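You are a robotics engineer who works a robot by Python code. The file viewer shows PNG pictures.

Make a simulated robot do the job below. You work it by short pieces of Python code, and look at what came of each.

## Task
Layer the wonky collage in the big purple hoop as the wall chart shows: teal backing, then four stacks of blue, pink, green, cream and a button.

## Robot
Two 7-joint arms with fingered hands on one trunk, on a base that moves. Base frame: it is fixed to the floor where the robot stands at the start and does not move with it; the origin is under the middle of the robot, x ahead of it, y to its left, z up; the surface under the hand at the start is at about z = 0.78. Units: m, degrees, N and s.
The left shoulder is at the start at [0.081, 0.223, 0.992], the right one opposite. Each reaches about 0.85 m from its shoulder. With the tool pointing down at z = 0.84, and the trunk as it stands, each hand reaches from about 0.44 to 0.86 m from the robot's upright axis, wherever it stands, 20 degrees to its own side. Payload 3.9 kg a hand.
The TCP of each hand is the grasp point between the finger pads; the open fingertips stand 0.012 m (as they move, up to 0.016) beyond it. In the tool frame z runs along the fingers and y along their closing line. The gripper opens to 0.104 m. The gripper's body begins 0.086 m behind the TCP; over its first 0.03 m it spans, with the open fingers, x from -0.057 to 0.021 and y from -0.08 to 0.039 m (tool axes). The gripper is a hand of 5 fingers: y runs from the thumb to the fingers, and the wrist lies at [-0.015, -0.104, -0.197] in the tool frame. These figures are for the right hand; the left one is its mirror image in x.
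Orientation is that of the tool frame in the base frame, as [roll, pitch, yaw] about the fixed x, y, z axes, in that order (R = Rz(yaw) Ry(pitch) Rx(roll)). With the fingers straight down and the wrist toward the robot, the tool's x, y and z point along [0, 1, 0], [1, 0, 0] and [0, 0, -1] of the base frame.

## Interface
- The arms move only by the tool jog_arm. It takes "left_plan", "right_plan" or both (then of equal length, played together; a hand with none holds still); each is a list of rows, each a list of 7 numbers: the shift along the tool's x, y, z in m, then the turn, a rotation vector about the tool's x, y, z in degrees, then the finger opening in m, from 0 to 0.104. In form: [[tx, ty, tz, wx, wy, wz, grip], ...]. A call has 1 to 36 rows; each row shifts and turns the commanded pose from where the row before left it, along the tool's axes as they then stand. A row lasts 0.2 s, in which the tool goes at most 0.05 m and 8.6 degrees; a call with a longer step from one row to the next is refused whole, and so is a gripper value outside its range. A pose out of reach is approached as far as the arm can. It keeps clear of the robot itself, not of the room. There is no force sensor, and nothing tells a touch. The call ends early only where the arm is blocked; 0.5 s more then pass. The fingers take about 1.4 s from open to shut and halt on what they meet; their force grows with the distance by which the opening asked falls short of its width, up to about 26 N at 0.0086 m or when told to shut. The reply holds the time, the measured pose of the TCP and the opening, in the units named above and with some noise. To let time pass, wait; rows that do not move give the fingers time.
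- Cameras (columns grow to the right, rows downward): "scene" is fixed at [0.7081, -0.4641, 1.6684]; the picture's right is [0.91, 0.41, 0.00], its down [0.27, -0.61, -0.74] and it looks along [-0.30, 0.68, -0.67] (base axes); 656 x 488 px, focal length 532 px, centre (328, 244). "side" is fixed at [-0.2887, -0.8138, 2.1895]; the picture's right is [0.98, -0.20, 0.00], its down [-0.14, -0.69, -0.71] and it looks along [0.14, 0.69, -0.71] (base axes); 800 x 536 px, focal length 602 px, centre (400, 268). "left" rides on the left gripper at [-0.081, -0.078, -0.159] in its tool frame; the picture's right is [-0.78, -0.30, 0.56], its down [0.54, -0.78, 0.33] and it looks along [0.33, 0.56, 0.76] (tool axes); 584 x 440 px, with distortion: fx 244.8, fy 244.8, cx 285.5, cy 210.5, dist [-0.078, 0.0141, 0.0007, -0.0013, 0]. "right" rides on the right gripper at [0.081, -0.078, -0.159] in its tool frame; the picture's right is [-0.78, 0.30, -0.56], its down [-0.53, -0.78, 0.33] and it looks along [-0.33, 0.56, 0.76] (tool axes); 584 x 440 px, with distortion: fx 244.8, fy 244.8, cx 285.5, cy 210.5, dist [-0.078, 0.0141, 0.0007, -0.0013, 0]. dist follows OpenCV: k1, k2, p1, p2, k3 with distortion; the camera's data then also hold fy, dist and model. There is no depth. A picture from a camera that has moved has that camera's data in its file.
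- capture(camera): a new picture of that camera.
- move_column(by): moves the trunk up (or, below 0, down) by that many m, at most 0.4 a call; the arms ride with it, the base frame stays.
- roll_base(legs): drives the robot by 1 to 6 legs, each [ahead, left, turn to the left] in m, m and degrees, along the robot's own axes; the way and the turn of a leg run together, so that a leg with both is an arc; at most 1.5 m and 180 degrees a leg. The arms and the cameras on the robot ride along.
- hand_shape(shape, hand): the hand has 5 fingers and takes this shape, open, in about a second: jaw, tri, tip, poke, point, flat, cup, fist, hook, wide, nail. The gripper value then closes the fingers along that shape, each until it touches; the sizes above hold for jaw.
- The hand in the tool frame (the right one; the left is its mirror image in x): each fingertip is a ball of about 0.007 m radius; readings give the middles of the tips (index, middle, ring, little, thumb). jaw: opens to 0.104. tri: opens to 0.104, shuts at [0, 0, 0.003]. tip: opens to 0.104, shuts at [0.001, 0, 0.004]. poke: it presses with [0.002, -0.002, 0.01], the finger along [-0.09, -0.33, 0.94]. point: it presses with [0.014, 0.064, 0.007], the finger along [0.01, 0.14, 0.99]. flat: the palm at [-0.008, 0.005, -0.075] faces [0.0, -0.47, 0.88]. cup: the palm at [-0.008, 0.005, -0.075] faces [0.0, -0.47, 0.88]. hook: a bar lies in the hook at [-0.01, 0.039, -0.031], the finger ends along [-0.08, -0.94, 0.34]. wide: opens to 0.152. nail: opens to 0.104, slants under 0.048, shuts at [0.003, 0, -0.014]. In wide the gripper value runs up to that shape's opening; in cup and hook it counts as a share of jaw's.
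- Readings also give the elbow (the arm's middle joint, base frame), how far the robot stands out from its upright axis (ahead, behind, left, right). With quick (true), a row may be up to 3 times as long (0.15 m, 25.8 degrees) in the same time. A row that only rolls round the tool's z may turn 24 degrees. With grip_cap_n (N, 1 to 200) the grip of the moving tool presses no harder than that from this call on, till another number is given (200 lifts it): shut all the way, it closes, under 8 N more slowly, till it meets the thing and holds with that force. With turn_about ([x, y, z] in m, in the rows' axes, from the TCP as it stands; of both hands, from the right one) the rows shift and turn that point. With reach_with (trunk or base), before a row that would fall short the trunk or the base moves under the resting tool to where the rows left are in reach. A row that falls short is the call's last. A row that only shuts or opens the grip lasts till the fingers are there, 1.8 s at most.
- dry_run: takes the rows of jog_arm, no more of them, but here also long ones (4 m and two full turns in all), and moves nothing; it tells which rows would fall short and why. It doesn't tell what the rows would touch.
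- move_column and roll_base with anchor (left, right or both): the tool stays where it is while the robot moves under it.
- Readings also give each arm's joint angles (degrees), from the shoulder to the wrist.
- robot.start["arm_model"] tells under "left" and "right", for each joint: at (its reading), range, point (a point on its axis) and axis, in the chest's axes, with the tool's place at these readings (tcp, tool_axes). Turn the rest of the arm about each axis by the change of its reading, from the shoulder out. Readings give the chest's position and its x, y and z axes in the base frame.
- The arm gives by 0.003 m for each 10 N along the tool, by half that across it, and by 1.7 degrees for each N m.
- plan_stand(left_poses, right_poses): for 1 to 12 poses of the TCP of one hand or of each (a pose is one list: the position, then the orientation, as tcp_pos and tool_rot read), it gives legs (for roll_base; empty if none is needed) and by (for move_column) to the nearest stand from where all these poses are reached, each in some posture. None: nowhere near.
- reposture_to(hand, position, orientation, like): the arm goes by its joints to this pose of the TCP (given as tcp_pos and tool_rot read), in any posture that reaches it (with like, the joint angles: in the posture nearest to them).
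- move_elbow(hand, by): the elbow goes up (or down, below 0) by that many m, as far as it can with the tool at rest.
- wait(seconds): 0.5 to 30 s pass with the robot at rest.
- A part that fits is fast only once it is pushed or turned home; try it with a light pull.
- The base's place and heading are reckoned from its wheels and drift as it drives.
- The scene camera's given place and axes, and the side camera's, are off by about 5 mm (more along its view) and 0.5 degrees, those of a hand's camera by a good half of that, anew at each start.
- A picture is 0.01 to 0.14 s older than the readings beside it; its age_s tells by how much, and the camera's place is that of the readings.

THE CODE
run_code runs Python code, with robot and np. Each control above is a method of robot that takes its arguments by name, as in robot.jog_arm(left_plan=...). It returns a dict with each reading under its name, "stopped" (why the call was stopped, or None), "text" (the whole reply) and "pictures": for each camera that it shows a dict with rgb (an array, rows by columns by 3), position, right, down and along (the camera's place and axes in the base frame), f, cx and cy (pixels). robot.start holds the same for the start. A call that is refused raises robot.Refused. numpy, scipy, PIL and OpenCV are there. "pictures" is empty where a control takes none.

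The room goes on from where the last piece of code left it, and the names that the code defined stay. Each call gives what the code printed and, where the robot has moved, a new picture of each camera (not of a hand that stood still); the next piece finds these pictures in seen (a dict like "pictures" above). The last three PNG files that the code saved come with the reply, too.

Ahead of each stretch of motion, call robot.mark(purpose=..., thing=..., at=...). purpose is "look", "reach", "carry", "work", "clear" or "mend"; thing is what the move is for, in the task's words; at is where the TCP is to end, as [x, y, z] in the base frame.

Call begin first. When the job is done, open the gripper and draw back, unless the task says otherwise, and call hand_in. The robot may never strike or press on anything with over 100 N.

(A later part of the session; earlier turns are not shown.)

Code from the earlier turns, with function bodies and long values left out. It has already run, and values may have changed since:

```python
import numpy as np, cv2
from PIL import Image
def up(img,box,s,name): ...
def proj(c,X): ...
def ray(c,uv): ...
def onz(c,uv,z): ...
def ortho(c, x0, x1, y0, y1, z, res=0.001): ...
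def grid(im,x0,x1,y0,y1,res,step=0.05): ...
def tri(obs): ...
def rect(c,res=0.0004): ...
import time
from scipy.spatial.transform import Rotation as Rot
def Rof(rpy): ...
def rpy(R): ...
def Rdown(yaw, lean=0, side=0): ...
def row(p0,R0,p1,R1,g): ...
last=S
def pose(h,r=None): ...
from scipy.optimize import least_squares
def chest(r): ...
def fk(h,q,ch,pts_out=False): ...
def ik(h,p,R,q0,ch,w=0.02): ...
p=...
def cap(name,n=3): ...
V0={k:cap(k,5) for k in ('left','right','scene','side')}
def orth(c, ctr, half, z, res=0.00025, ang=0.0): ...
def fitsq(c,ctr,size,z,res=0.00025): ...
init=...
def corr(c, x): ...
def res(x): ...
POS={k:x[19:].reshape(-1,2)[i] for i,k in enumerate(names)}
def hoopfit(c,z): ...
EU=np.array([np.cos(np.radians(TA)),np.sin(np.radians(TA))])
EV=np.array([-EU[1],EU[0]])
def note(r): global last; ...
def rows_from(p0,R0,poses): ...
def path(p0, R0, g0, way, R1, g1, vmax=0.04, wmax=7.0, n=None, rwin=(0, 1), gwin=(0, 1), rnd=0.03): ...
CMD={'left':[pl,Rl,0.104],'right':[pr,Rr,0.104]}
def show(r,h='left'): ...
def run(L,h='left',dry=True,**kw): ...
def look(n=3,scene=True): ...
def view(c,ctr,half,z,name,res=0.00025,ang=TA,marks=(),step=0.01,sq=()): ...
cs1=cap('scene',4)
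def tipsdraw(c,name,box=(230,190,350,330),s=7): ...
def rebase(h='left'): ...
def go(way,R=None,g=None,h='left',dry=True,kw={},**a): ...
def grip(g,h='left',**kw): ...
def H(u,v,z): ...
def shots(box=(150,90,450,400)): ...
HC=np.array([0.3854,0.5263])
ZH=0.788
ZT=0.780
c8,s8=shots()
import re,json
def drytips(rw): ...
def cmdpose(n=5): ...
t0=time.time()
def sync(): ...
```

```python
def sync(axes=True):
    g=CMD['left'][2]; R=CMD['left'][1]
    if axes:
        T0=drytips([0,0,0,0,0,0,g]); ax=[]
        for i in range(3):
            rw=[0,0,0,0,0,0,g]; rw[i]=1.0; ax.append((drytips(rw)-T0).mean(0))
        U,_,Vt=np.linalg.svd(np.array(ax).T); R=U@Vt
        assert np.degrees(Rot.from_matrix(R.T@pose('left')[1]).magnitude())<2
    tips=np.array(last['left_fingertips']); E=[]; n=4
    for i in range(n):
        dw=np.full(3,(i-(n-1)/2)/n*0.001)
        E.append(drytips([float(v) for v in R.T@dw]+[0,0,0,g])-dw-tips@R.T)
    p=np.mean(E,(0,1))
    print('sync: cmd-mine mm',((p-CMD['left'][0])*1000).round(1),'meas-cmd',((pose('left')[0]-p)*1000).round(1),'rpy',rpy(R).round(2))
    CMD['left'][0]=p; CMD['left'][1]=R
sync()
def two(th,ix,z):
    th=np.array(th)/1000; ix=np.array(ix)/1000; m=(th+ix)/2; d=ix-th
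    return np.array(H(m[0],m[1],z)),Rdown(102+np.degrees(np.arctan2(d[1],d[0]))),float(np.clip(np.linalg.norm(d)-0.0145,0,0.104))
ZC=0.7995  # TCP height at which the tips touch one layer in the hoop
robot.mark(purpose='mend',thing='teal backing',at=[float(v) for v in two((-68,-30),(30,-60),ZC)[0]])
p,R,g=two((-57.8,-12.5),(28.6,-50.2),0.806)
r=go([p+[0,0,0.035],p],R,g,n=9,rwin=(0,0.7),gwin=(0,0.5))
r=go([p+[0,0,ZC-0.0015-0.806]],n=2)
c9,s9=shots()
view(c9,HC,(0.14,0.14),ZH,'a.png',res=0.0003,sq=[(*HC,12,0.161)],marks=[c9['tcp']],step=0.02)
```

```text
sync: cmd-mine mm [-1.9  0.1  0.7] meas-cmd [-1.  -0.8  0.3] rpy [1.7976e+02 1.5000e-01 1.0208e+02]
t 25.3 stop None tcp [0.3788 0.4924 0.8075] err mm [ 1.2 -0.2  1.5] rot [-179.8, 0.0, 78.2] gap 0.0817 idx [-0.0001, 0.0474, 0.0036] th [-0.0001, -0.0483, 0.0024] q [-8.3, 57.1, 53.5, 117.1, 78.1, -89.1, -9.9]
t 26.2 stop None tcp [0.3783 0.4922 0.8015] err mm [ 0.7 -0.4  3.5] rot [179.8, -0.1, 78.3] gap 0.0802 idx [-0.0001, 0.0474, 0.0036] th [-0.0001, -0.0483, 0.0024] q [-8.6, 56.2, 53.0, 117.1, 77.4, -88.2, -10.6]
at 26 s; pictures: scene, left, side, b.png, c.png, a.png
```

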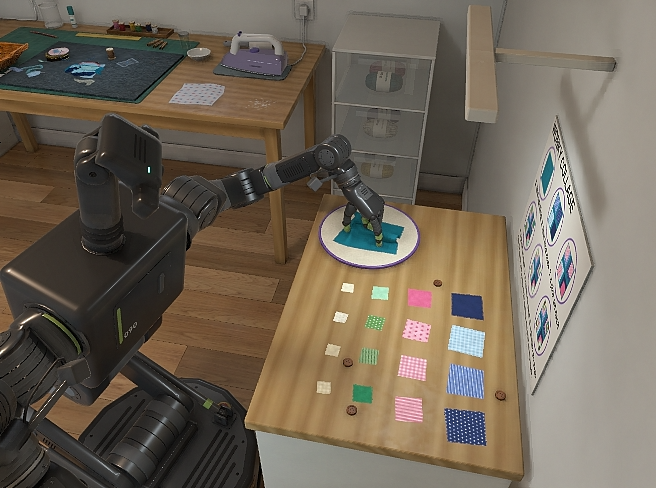

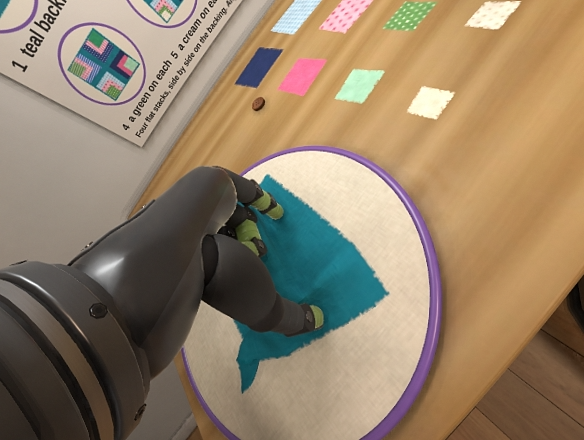

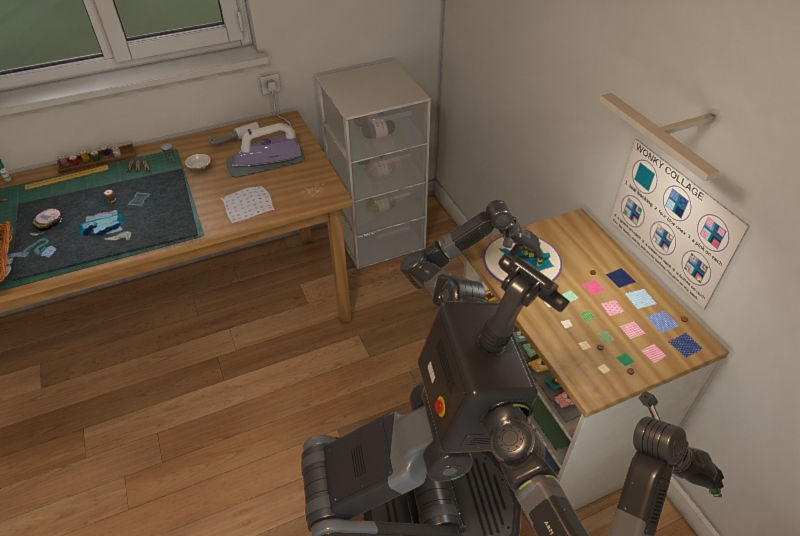

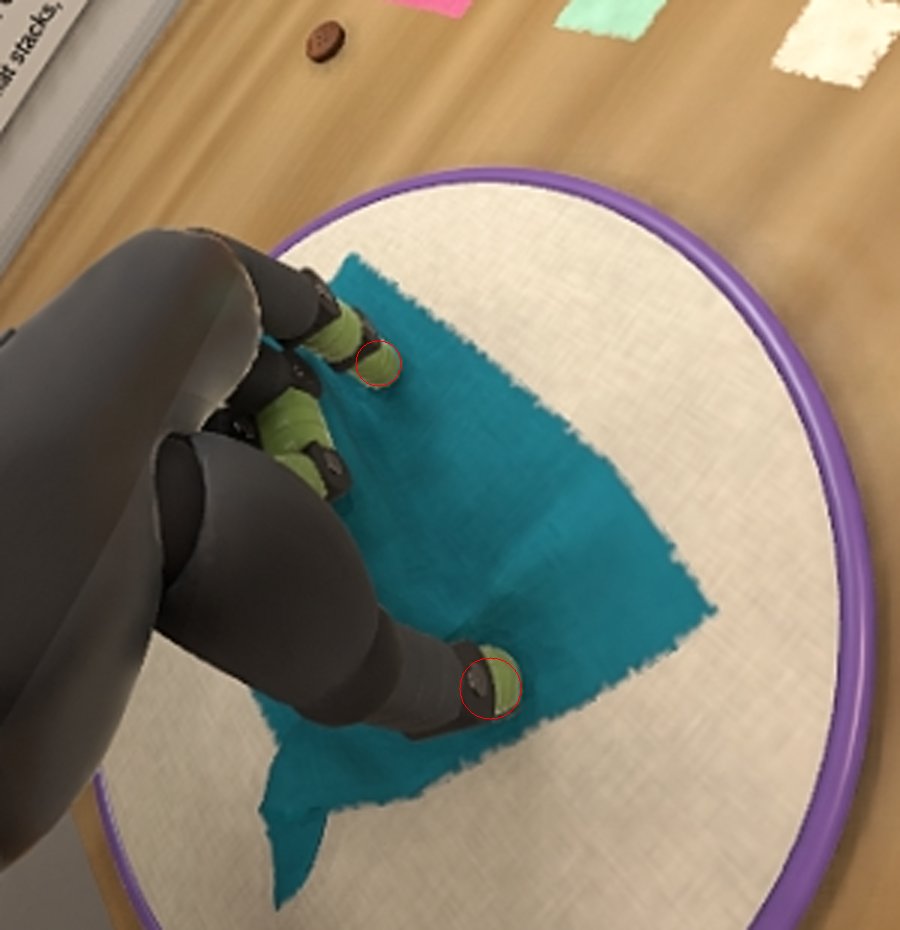

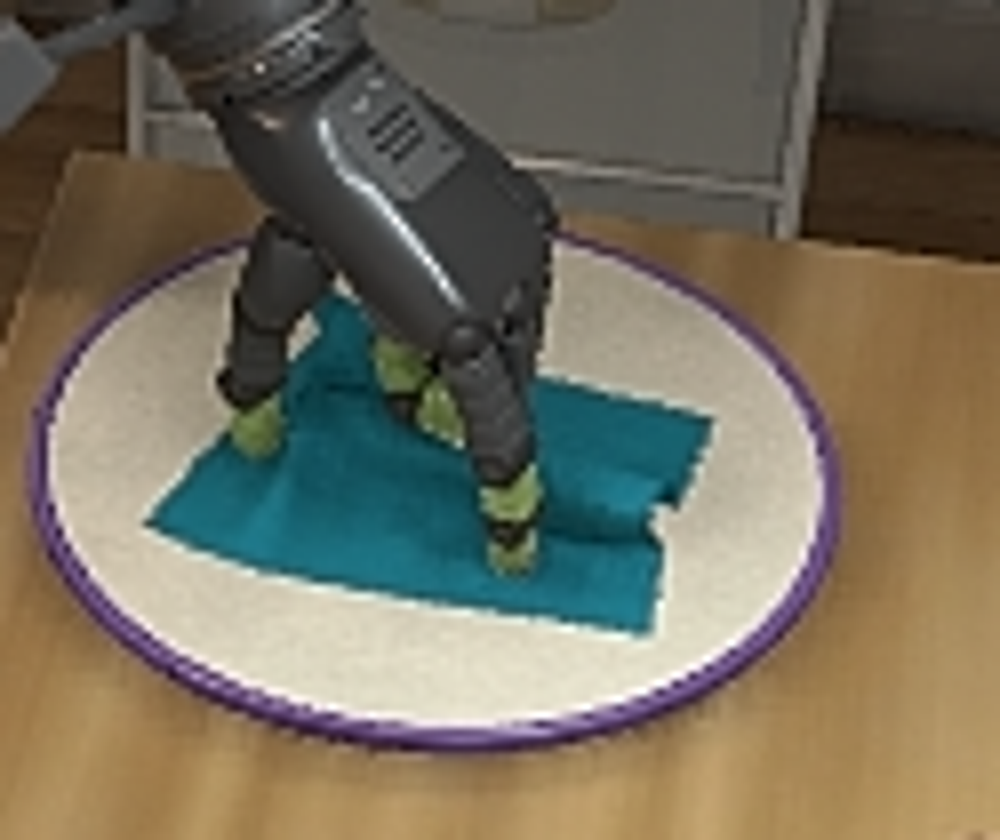

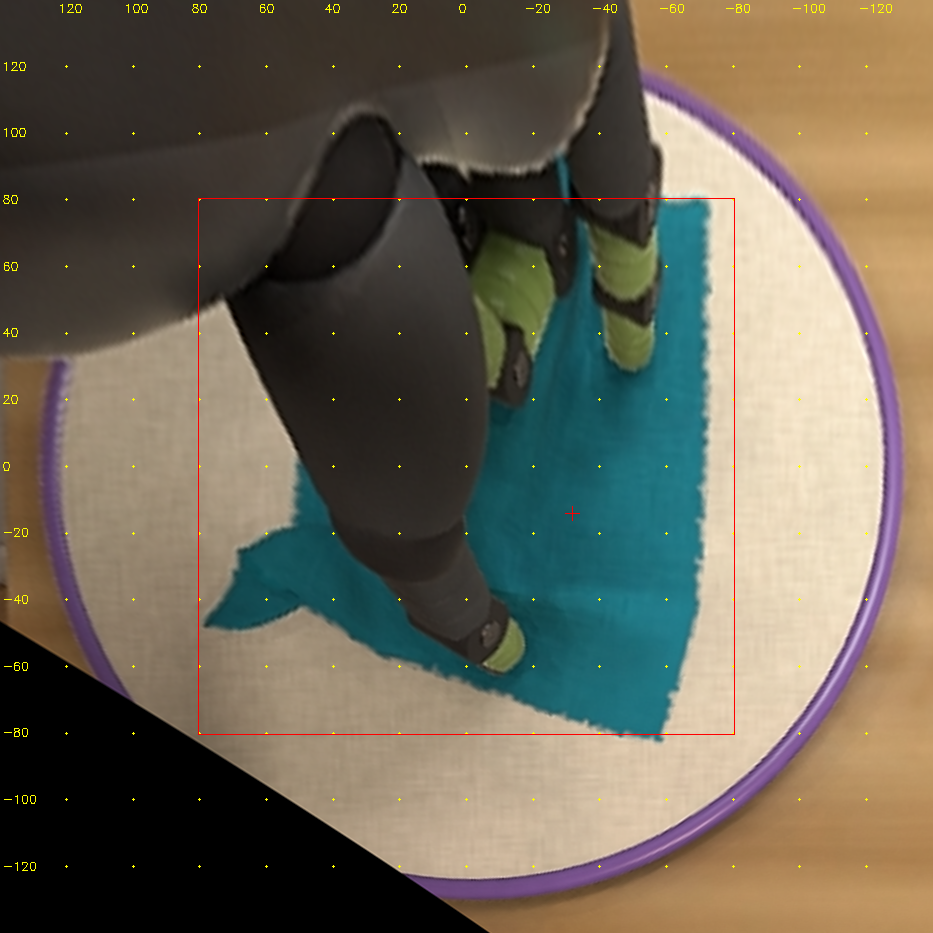

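```python
ZC=0.8012
p,R,g=two((-68,-30),(30,-60),0.7985)
r=go([p],R,g,n=6)
c10,s10=shots()
view(c10,HC,(0.14,0.14),ZH+0.001,'a.png',res=0.0003,sq=[(*HC,12,0.161)],marks=[c10['tcp']],step=0.02)
```

```text
t 27.9 stop None tcp [0.3768 0.4784 0.8009] err mm [0.6 0.1 2.4] rot [-179.9, -0.2, 85.2] gap 0.0908 idx [0.0002, 0.0515, 0.0036] th [-0.0001, -0.0524, 0.0037] q [-9.1, 55.3, 52.6, 122.6, 72.4, -88.5, -0.6]
at 28 s; pictures: scene, left, side, b.png, c.png, a.png
```

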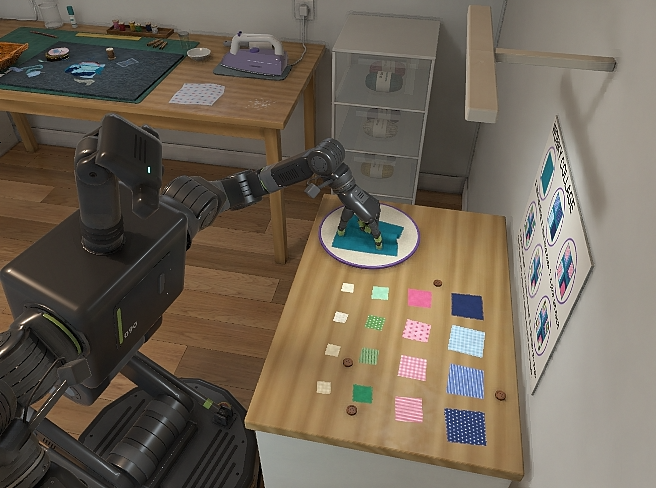

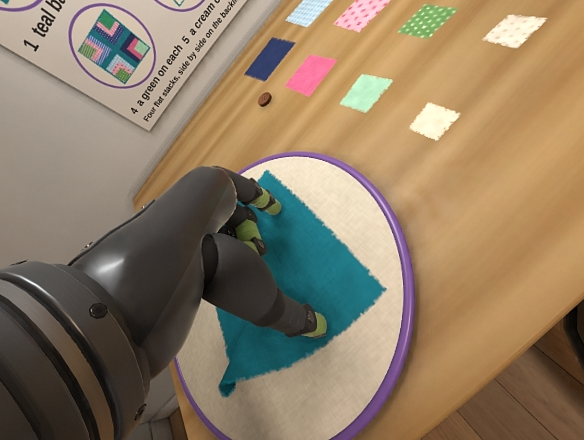

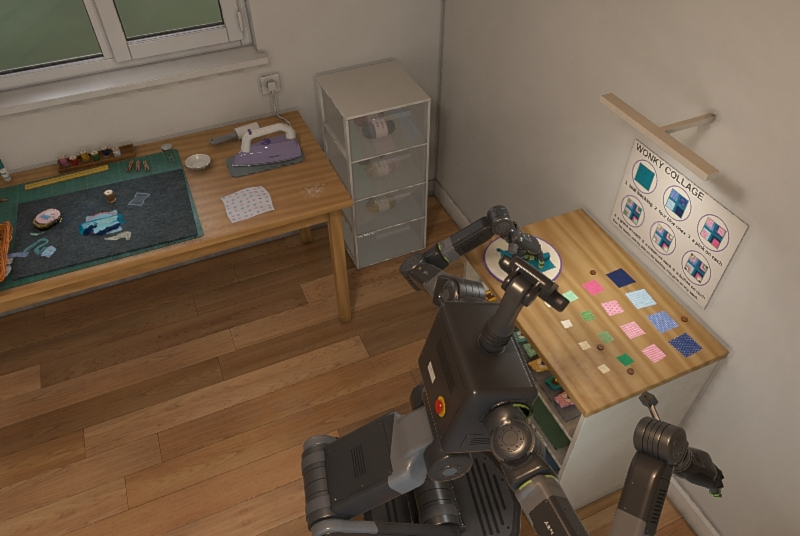

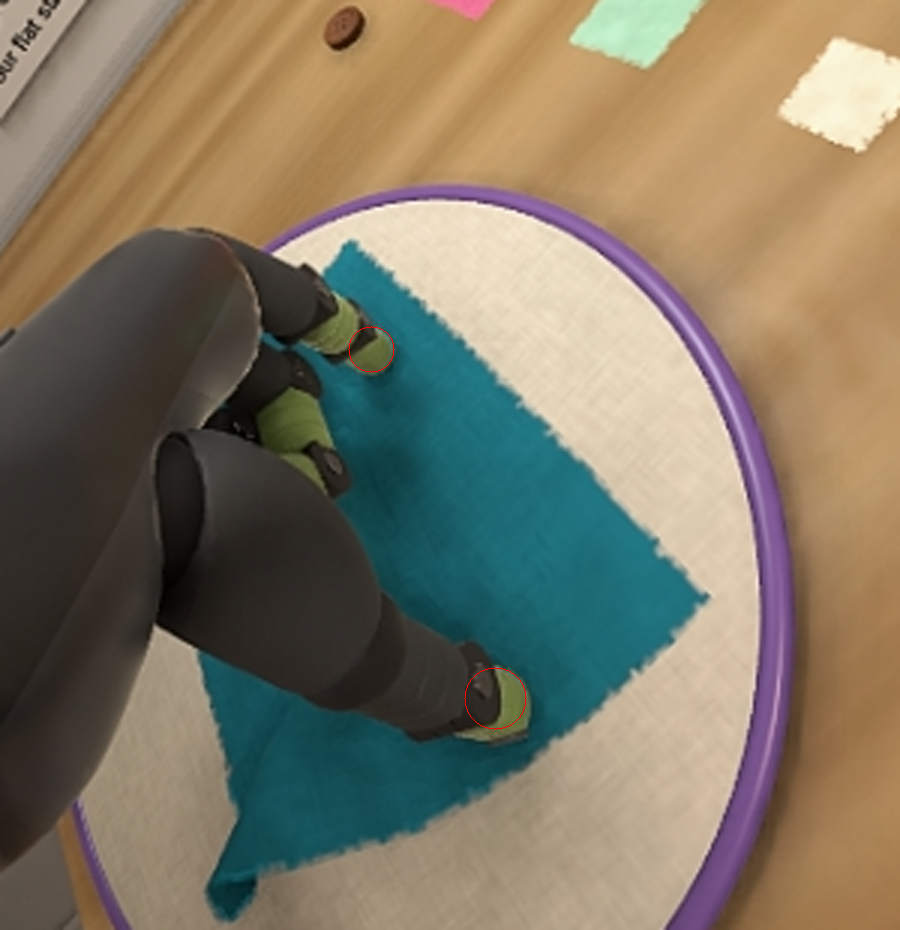

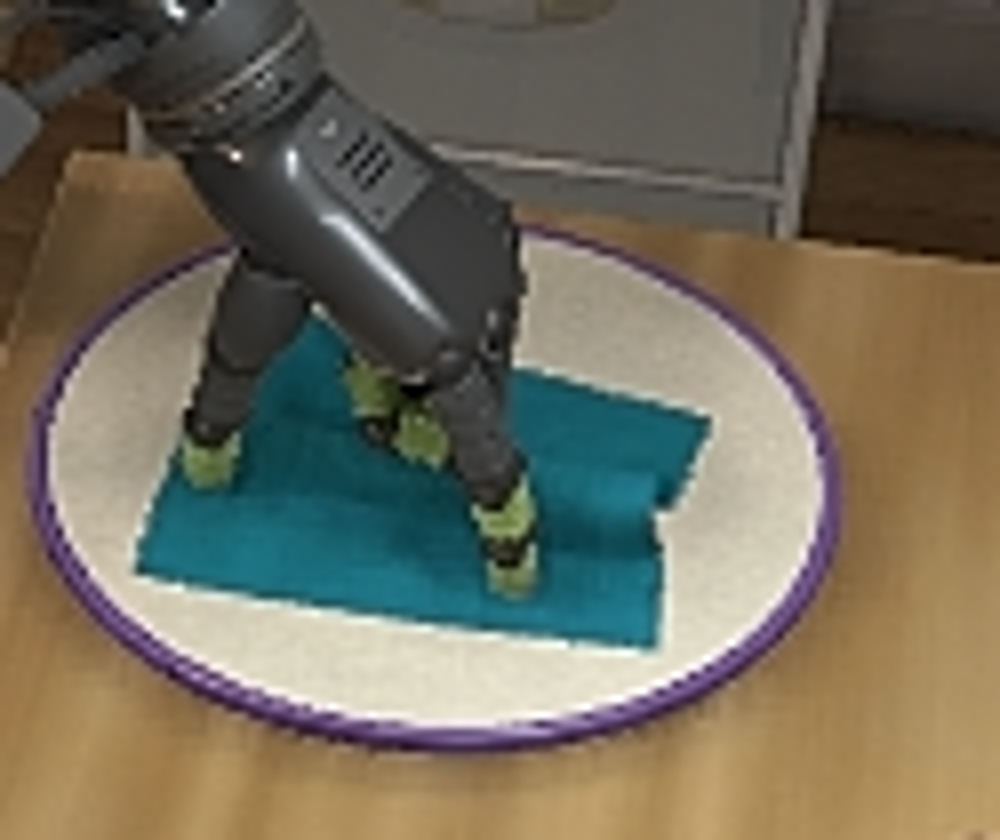

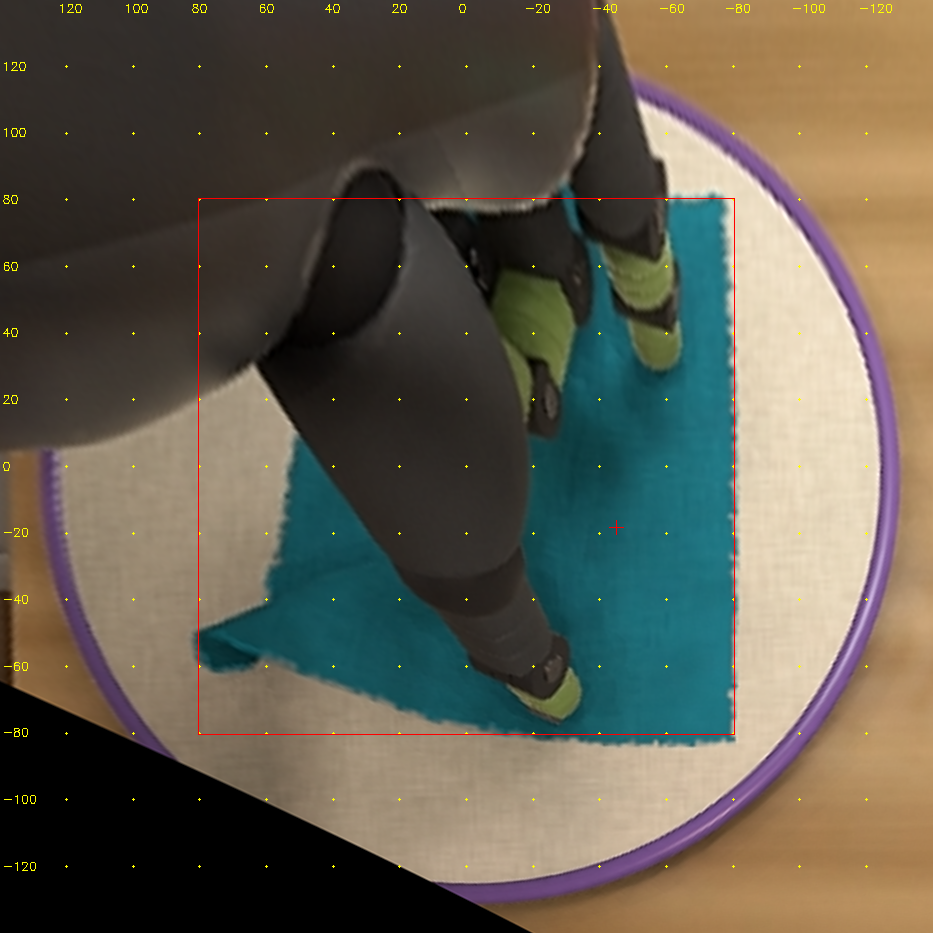

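```python
p0=CMD['left'][0]
robot.mark(purpose='mend',thing='teal backing',at=H(-0.05,0.064,0.803))
r=go([p0+[0,0,0.05],H(-0.05,0.06,0.85)],Rdown(102),0.026,n=10,rwin=(0.2,1),gwin=(0.3,1))
c11,s11=shots()
view(c11,HC,(0.14,0.14),ZH+0.001,'a.png',res=0.0003,sq=[(*HC,12,0.161)],marks=[c11['tcp']],step=0.02)
```

```text
t 30.5 stop None tcp [0.3242 0.5725 0.8504] err mm [ 0.2 -2.1  0.4] rot [-179.7, 0.0, 101.8] gap 0.0268 idx [-0.0008, 0.0181, 0.0026] th [0.0003, -0.018, 0.0023] q [-10.1, 55.1, 70.0, 114.6, 69.9, -99.8, -0.3]
at 30 s; pictures: scene, left, side, b.png, c.png, a.png
```

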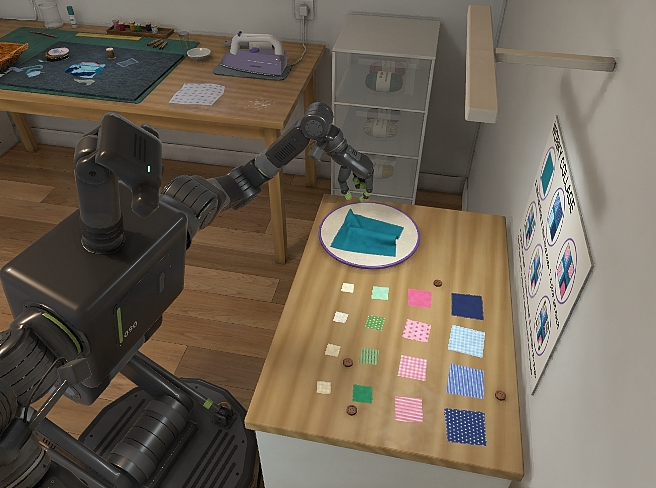

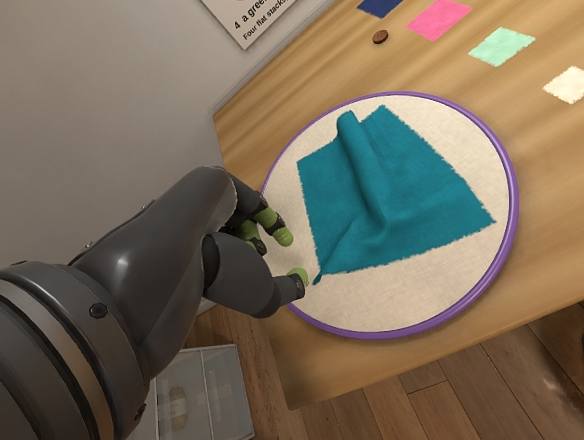

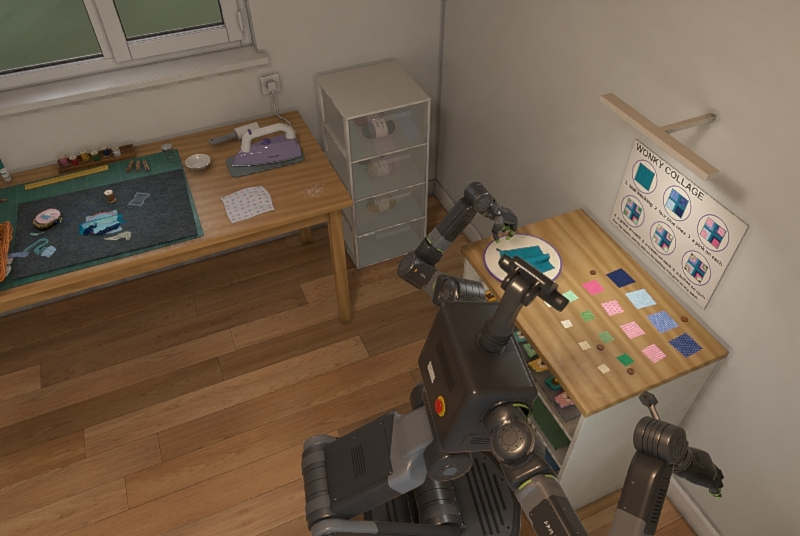

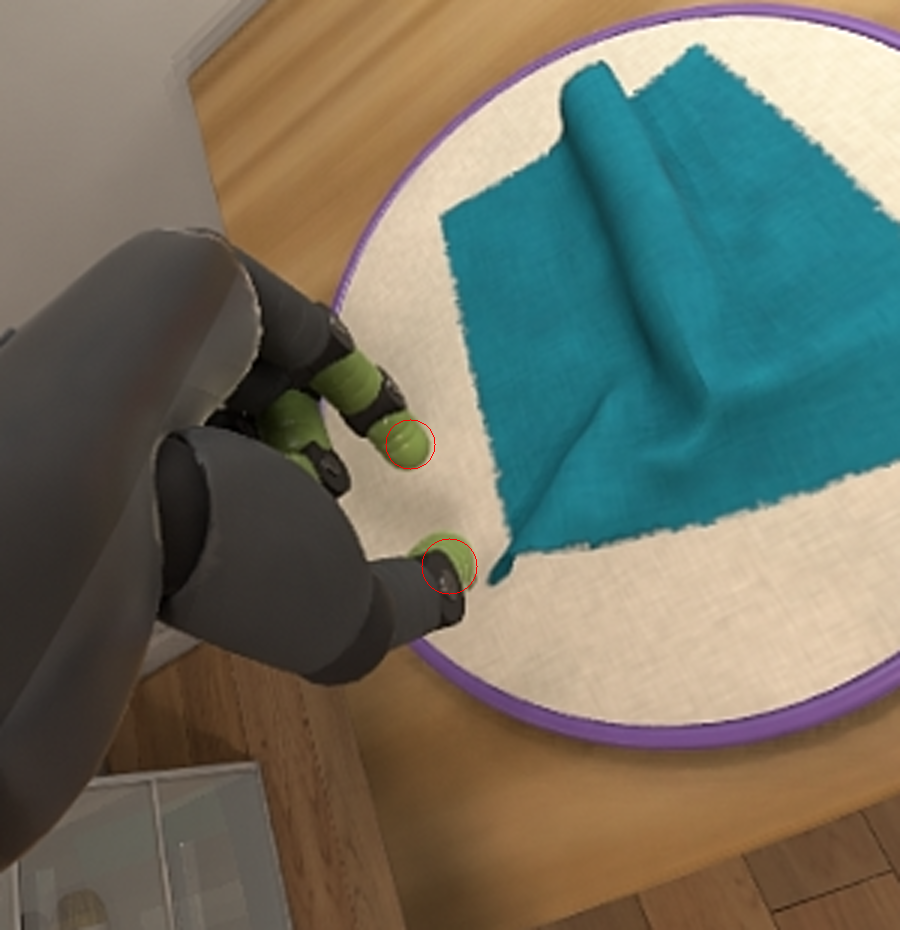

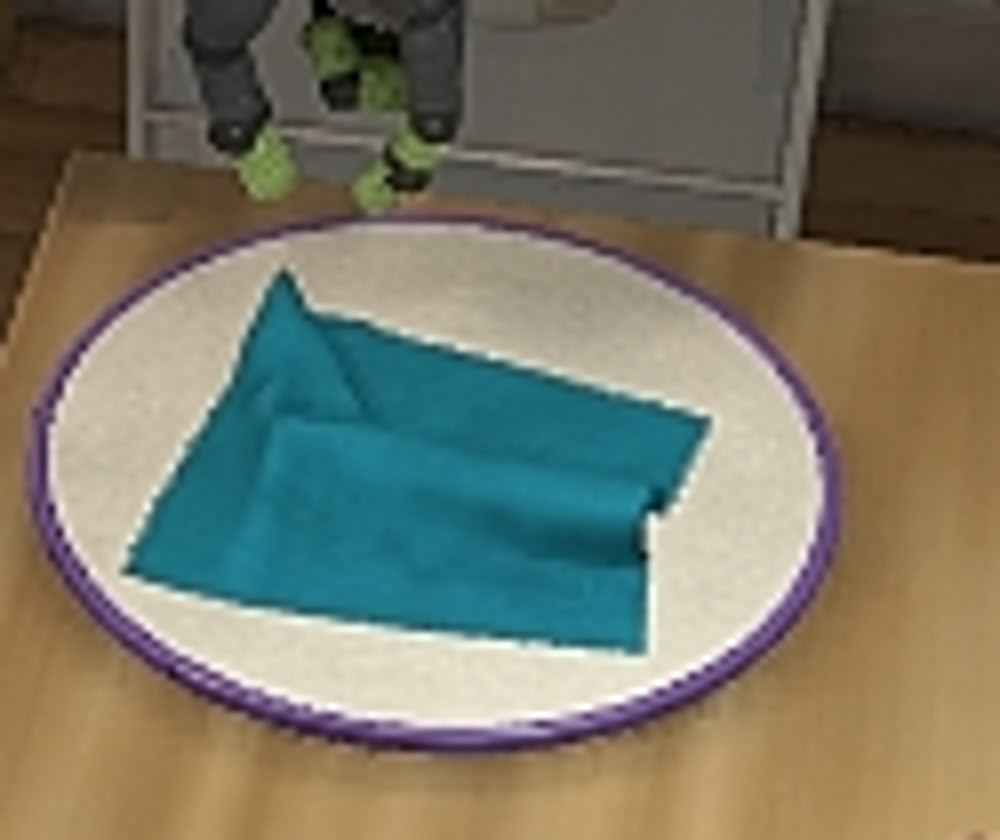

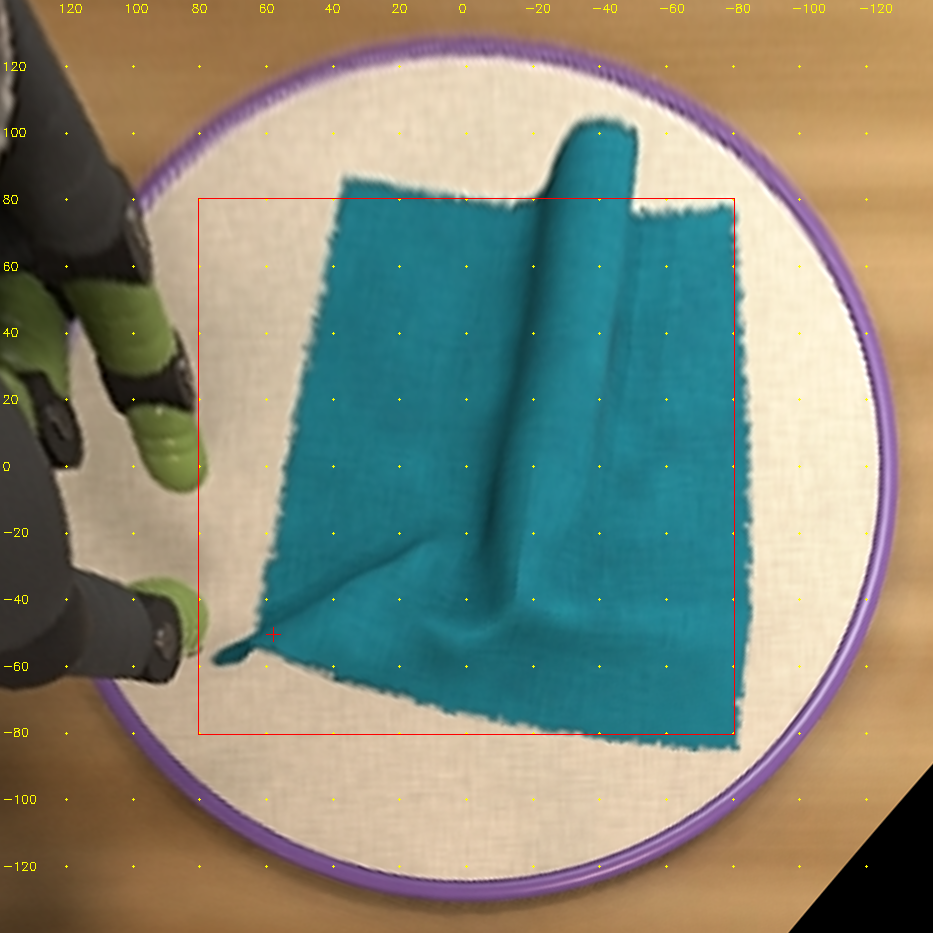

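```python
# refit the scene camera to the hand camera's measurements
ref={k:fitsq(V0['left'],POS[k],init[k][2],ZT+0.0005) for k in init if k!='T'}
s0=cs1
obs=[(np.r_[ref[k][:2],ZT+0.0005],proj(s0,[*fitsq(s0,POS[k]-[0.004,0.009],init[k][2],0.781)[:2],0.781])) for k in ref]
hs=hoopfit(s11,0.788)[0]; print(hs)
obs+= [(np.r_[HC,0.788],proj(s0,[*hs[:2],0.788]))]*4
f=least_squares(lambda x:np.r_[np.concatenate([(proj(corr(s0,x),X)-uv)/0.2 for X,uv in obs]),x[:3]/0.005,x[3:]/0.008],np.zeros(6),x_scale=0.001); XS=f.x; print(XS,np.abs(f.fun).max()*0.2)
cc=H(-0.045,0.055,0)
A=view(c11,cc,(0.05,0.05),ZH+0.001,None,res=0.000167); Bq=view(corr(s11,XS),cc,(0.05,0.05),ZH+0.001,None,res=0.000167); Cq=view(c10,cc,(0.05,0.05),ZH+0.001,None,res=0.000167)
Image.fromarray(np.hstack([A,Bq])).save('a.png'); Image.fromarray(Cq).save('b.png')
def uv_(p): d=np.array(p[:2])-HC; return np.round([d@EU*1000,d@EV*1000],1)
print(uv_(c11['position']),c11['position'][2]-ZH,uv_(c10['position']),c10['position'][2]-ZH,uv_(s11['position']),s11['position'][2]-ZH)
```

```text
[0.3826 0.5157 0.1228]
[-0.00089695  0.00038396  0.00465008  0.00380647 -0.00706279  0.00035557] 0.18600312170155997
[-126.6  -21.1] 0.2217 [-116.8  -99.9] 0.17109999999999992 [  109.7 -1035.9] 0.8804000000000001
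at 30 s; pictures: a.png, b.png
```

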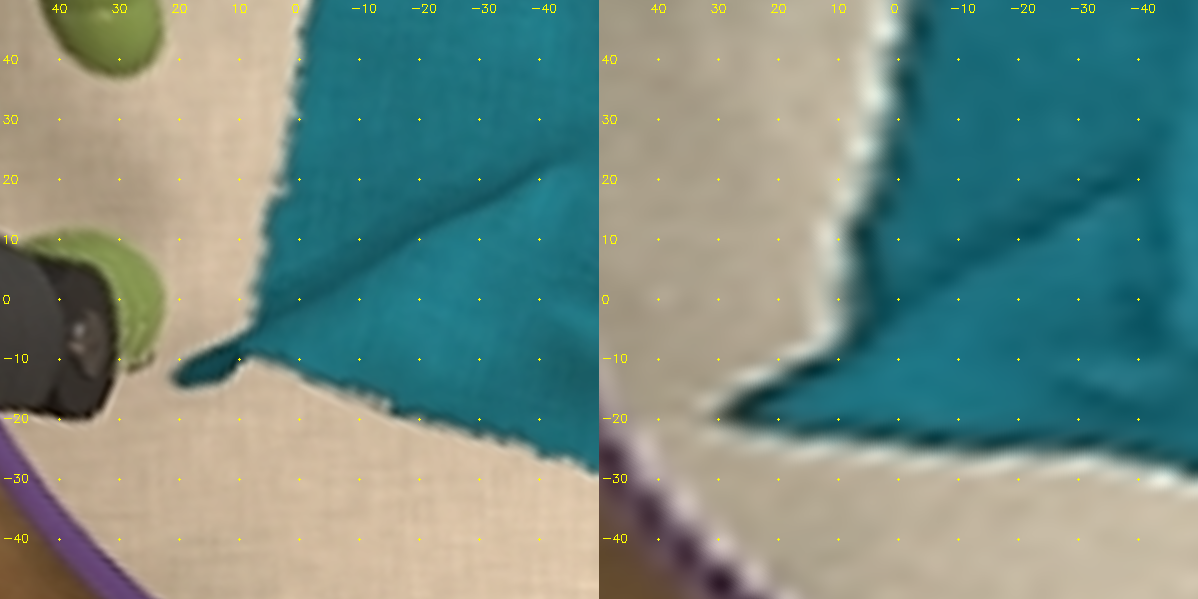

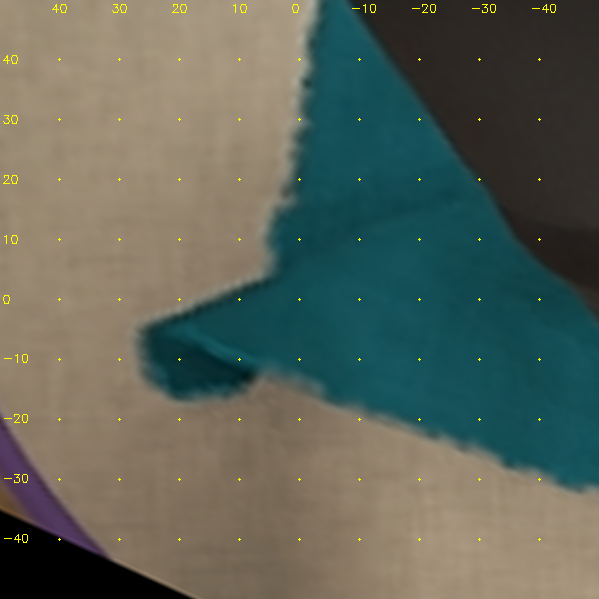

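```python
robot.mark(purpose='mend',thing='teal backing',at=[float(v) for v in two((-37.6,72),(57.1,66.6),ZC)[0]])
p,R,g=two((-30,48),(62,25),0.7985)
r=go([p+[0,0,0.035],p],R,g,n=10,rwin=(0,0.65),gwin=(0,0.45))
p,R,g=two((-37.6,72),(57.1,66.6),0.7985)
r=go([p],R,g,n=8)
c12,s12=shots()
view(c12,HC,(0.14,0.14),ZH+0.001,'a.png',res=0.0003,sq=[(*HC,12,0.161)],marks=[c12['tcp']],step=0.02)
```

```text
t 32.8 stop None tcp [0.3938 0.5635 0.8017] err mm [ 0.3 -1.8  3.2] rot [179.8, -0.2, 88.1] gap 0.0809 idx [0.0005, 0.0467, 0.0042] th [-0.0003, -0.0477, 0.0038] q [-6.9, 59.6, 52.5, 105.0, 73.6, -85.4, -11.3]
t 34.9 stop None tcp [0.3806 0.5963 0.8003] err mm [0.1 0.2 1.8] rot [179.8, -0.1, 98.6] gap 0.0765 idx [-0.001, 0.0465, 0.0029] th [0.0008, -0.0479, 0.0026] q [-8.0, 57.8, 56.1, 104.1, 67.9, -86.1, -5.6]
at 35 s; pictures: scene, left, side, b.png, c.png, a.png
```

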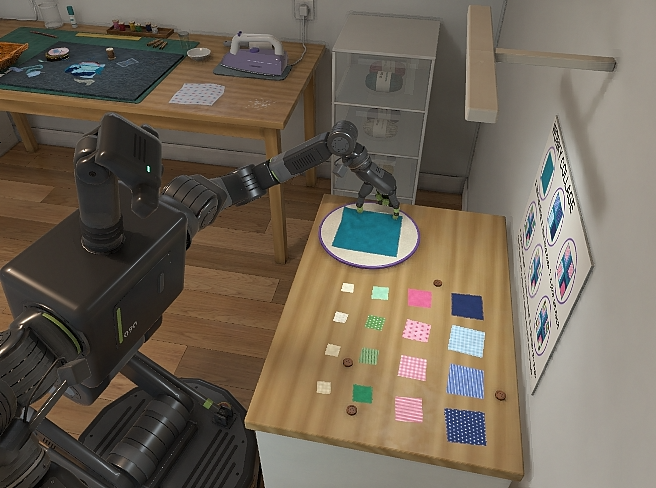

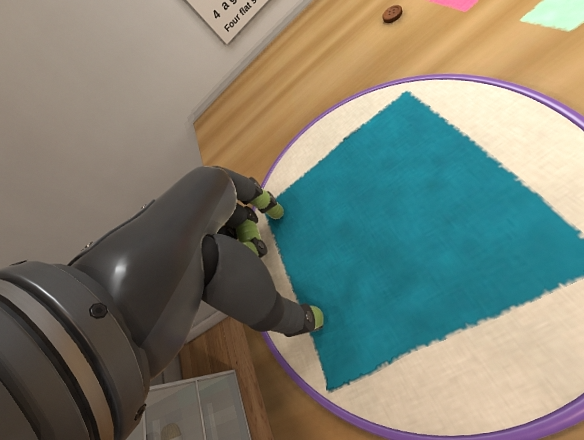

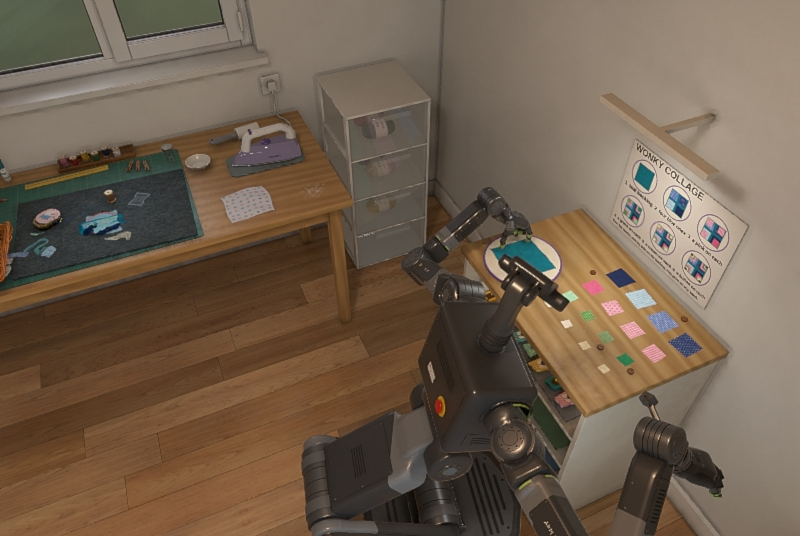

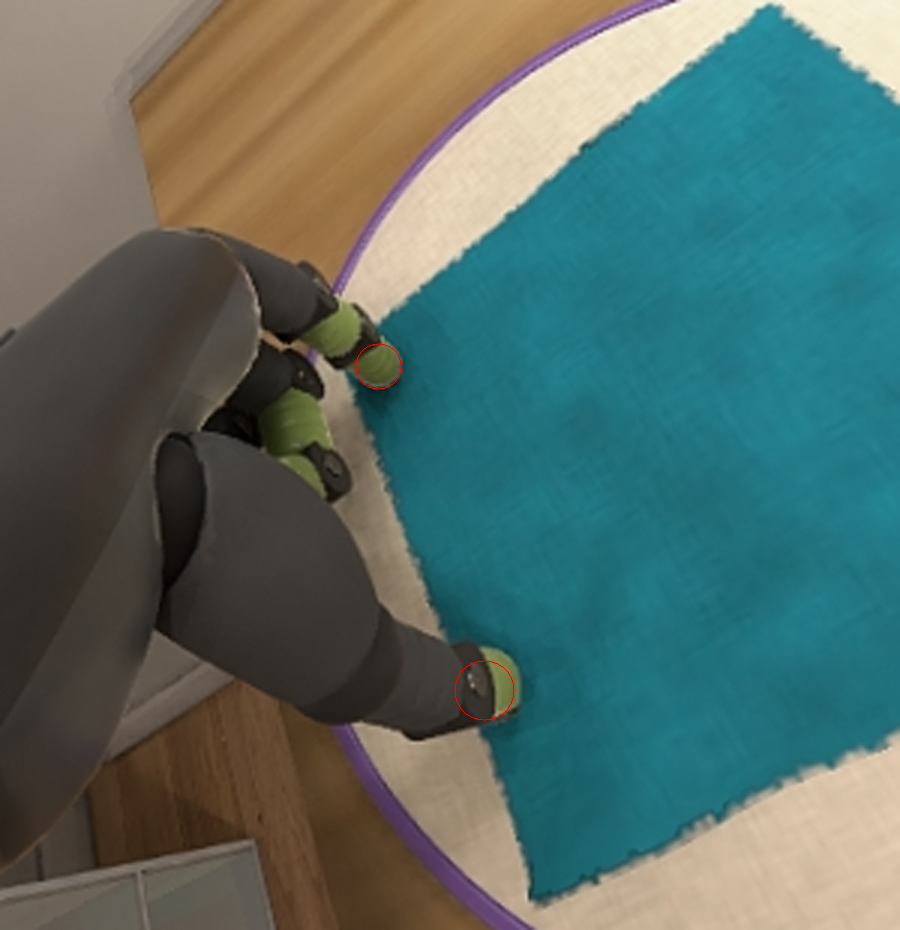

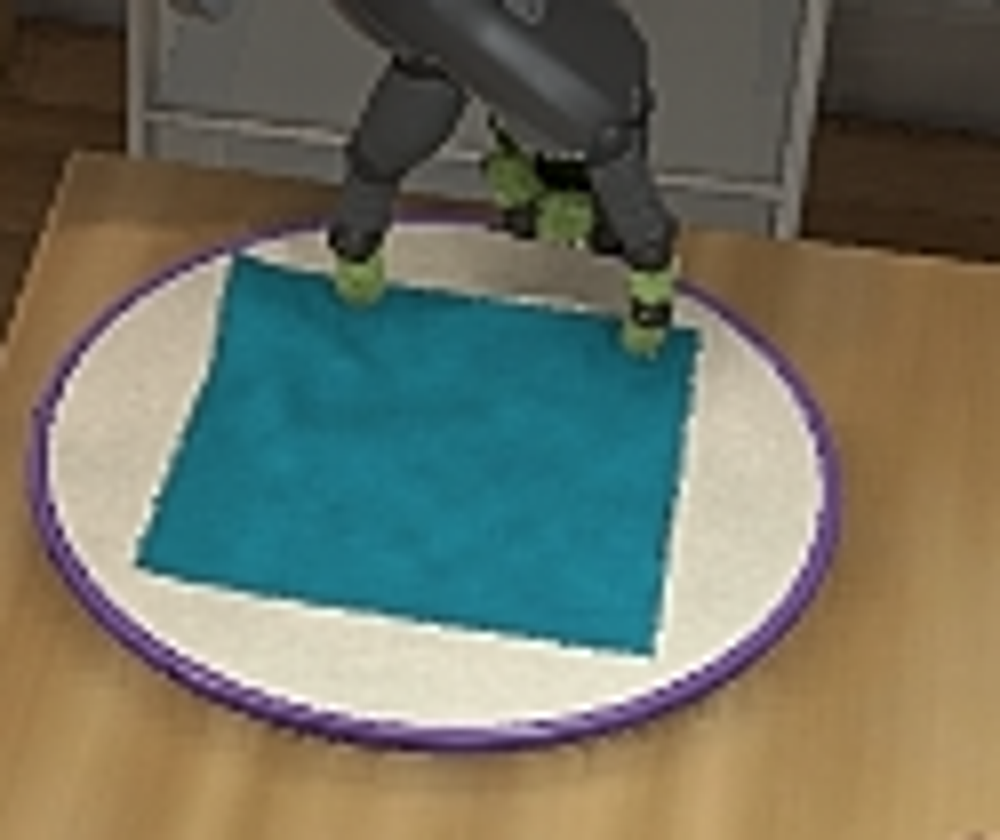

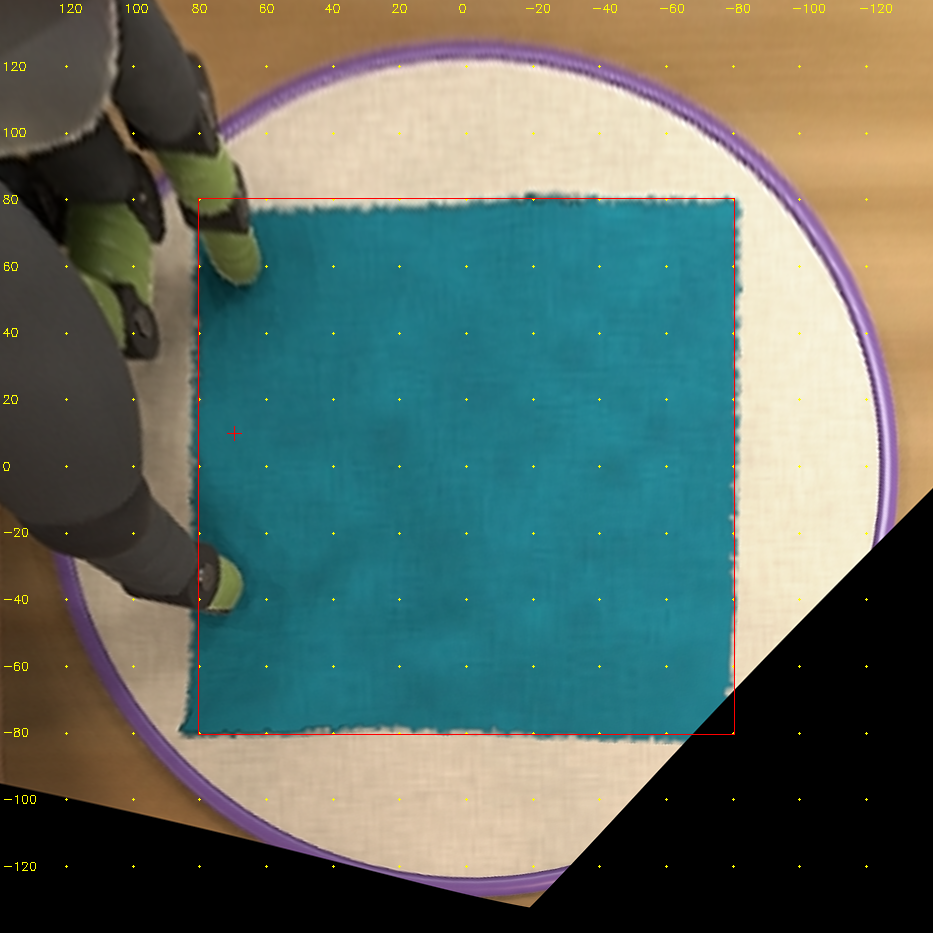

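```python
p0=CMD['left'][0]
robot.mark(purpose='clear',thing='teal backing',at=H(0.03,0.04,0.865))
r=go([p0+[0,0,0.04],H(0.03,0.04,0.865)],Rdown(102),0.03,n=6,rwin=(0.3,1),gwin=(0.3,1))
c13,s13=shots((200,60,560,400))
view(c13,HC,(0.14,0.14),ZH+0.001,'a.png',res=0.0003,sq=[(*HC,12,0.161)],marks=[c13['tcp']],step=0.02)
```

```text
t 36.7 stop None tcp [0.4067 0.5719 0.8646] err mm [ 0.3  0.2 -0.4] rot [179.9, -0.1, 102.0] gap 0.0329 idx [0.0003, 0.0223, 0.0046] th [-0.0001, -0.0244, 0.0031] q [-4.3, 67.7, 53.9, 106.0, 69.9, -90.1, 7.2]
at 37 s; pictures: scene, left, side, b.png, c.png, a.png
```

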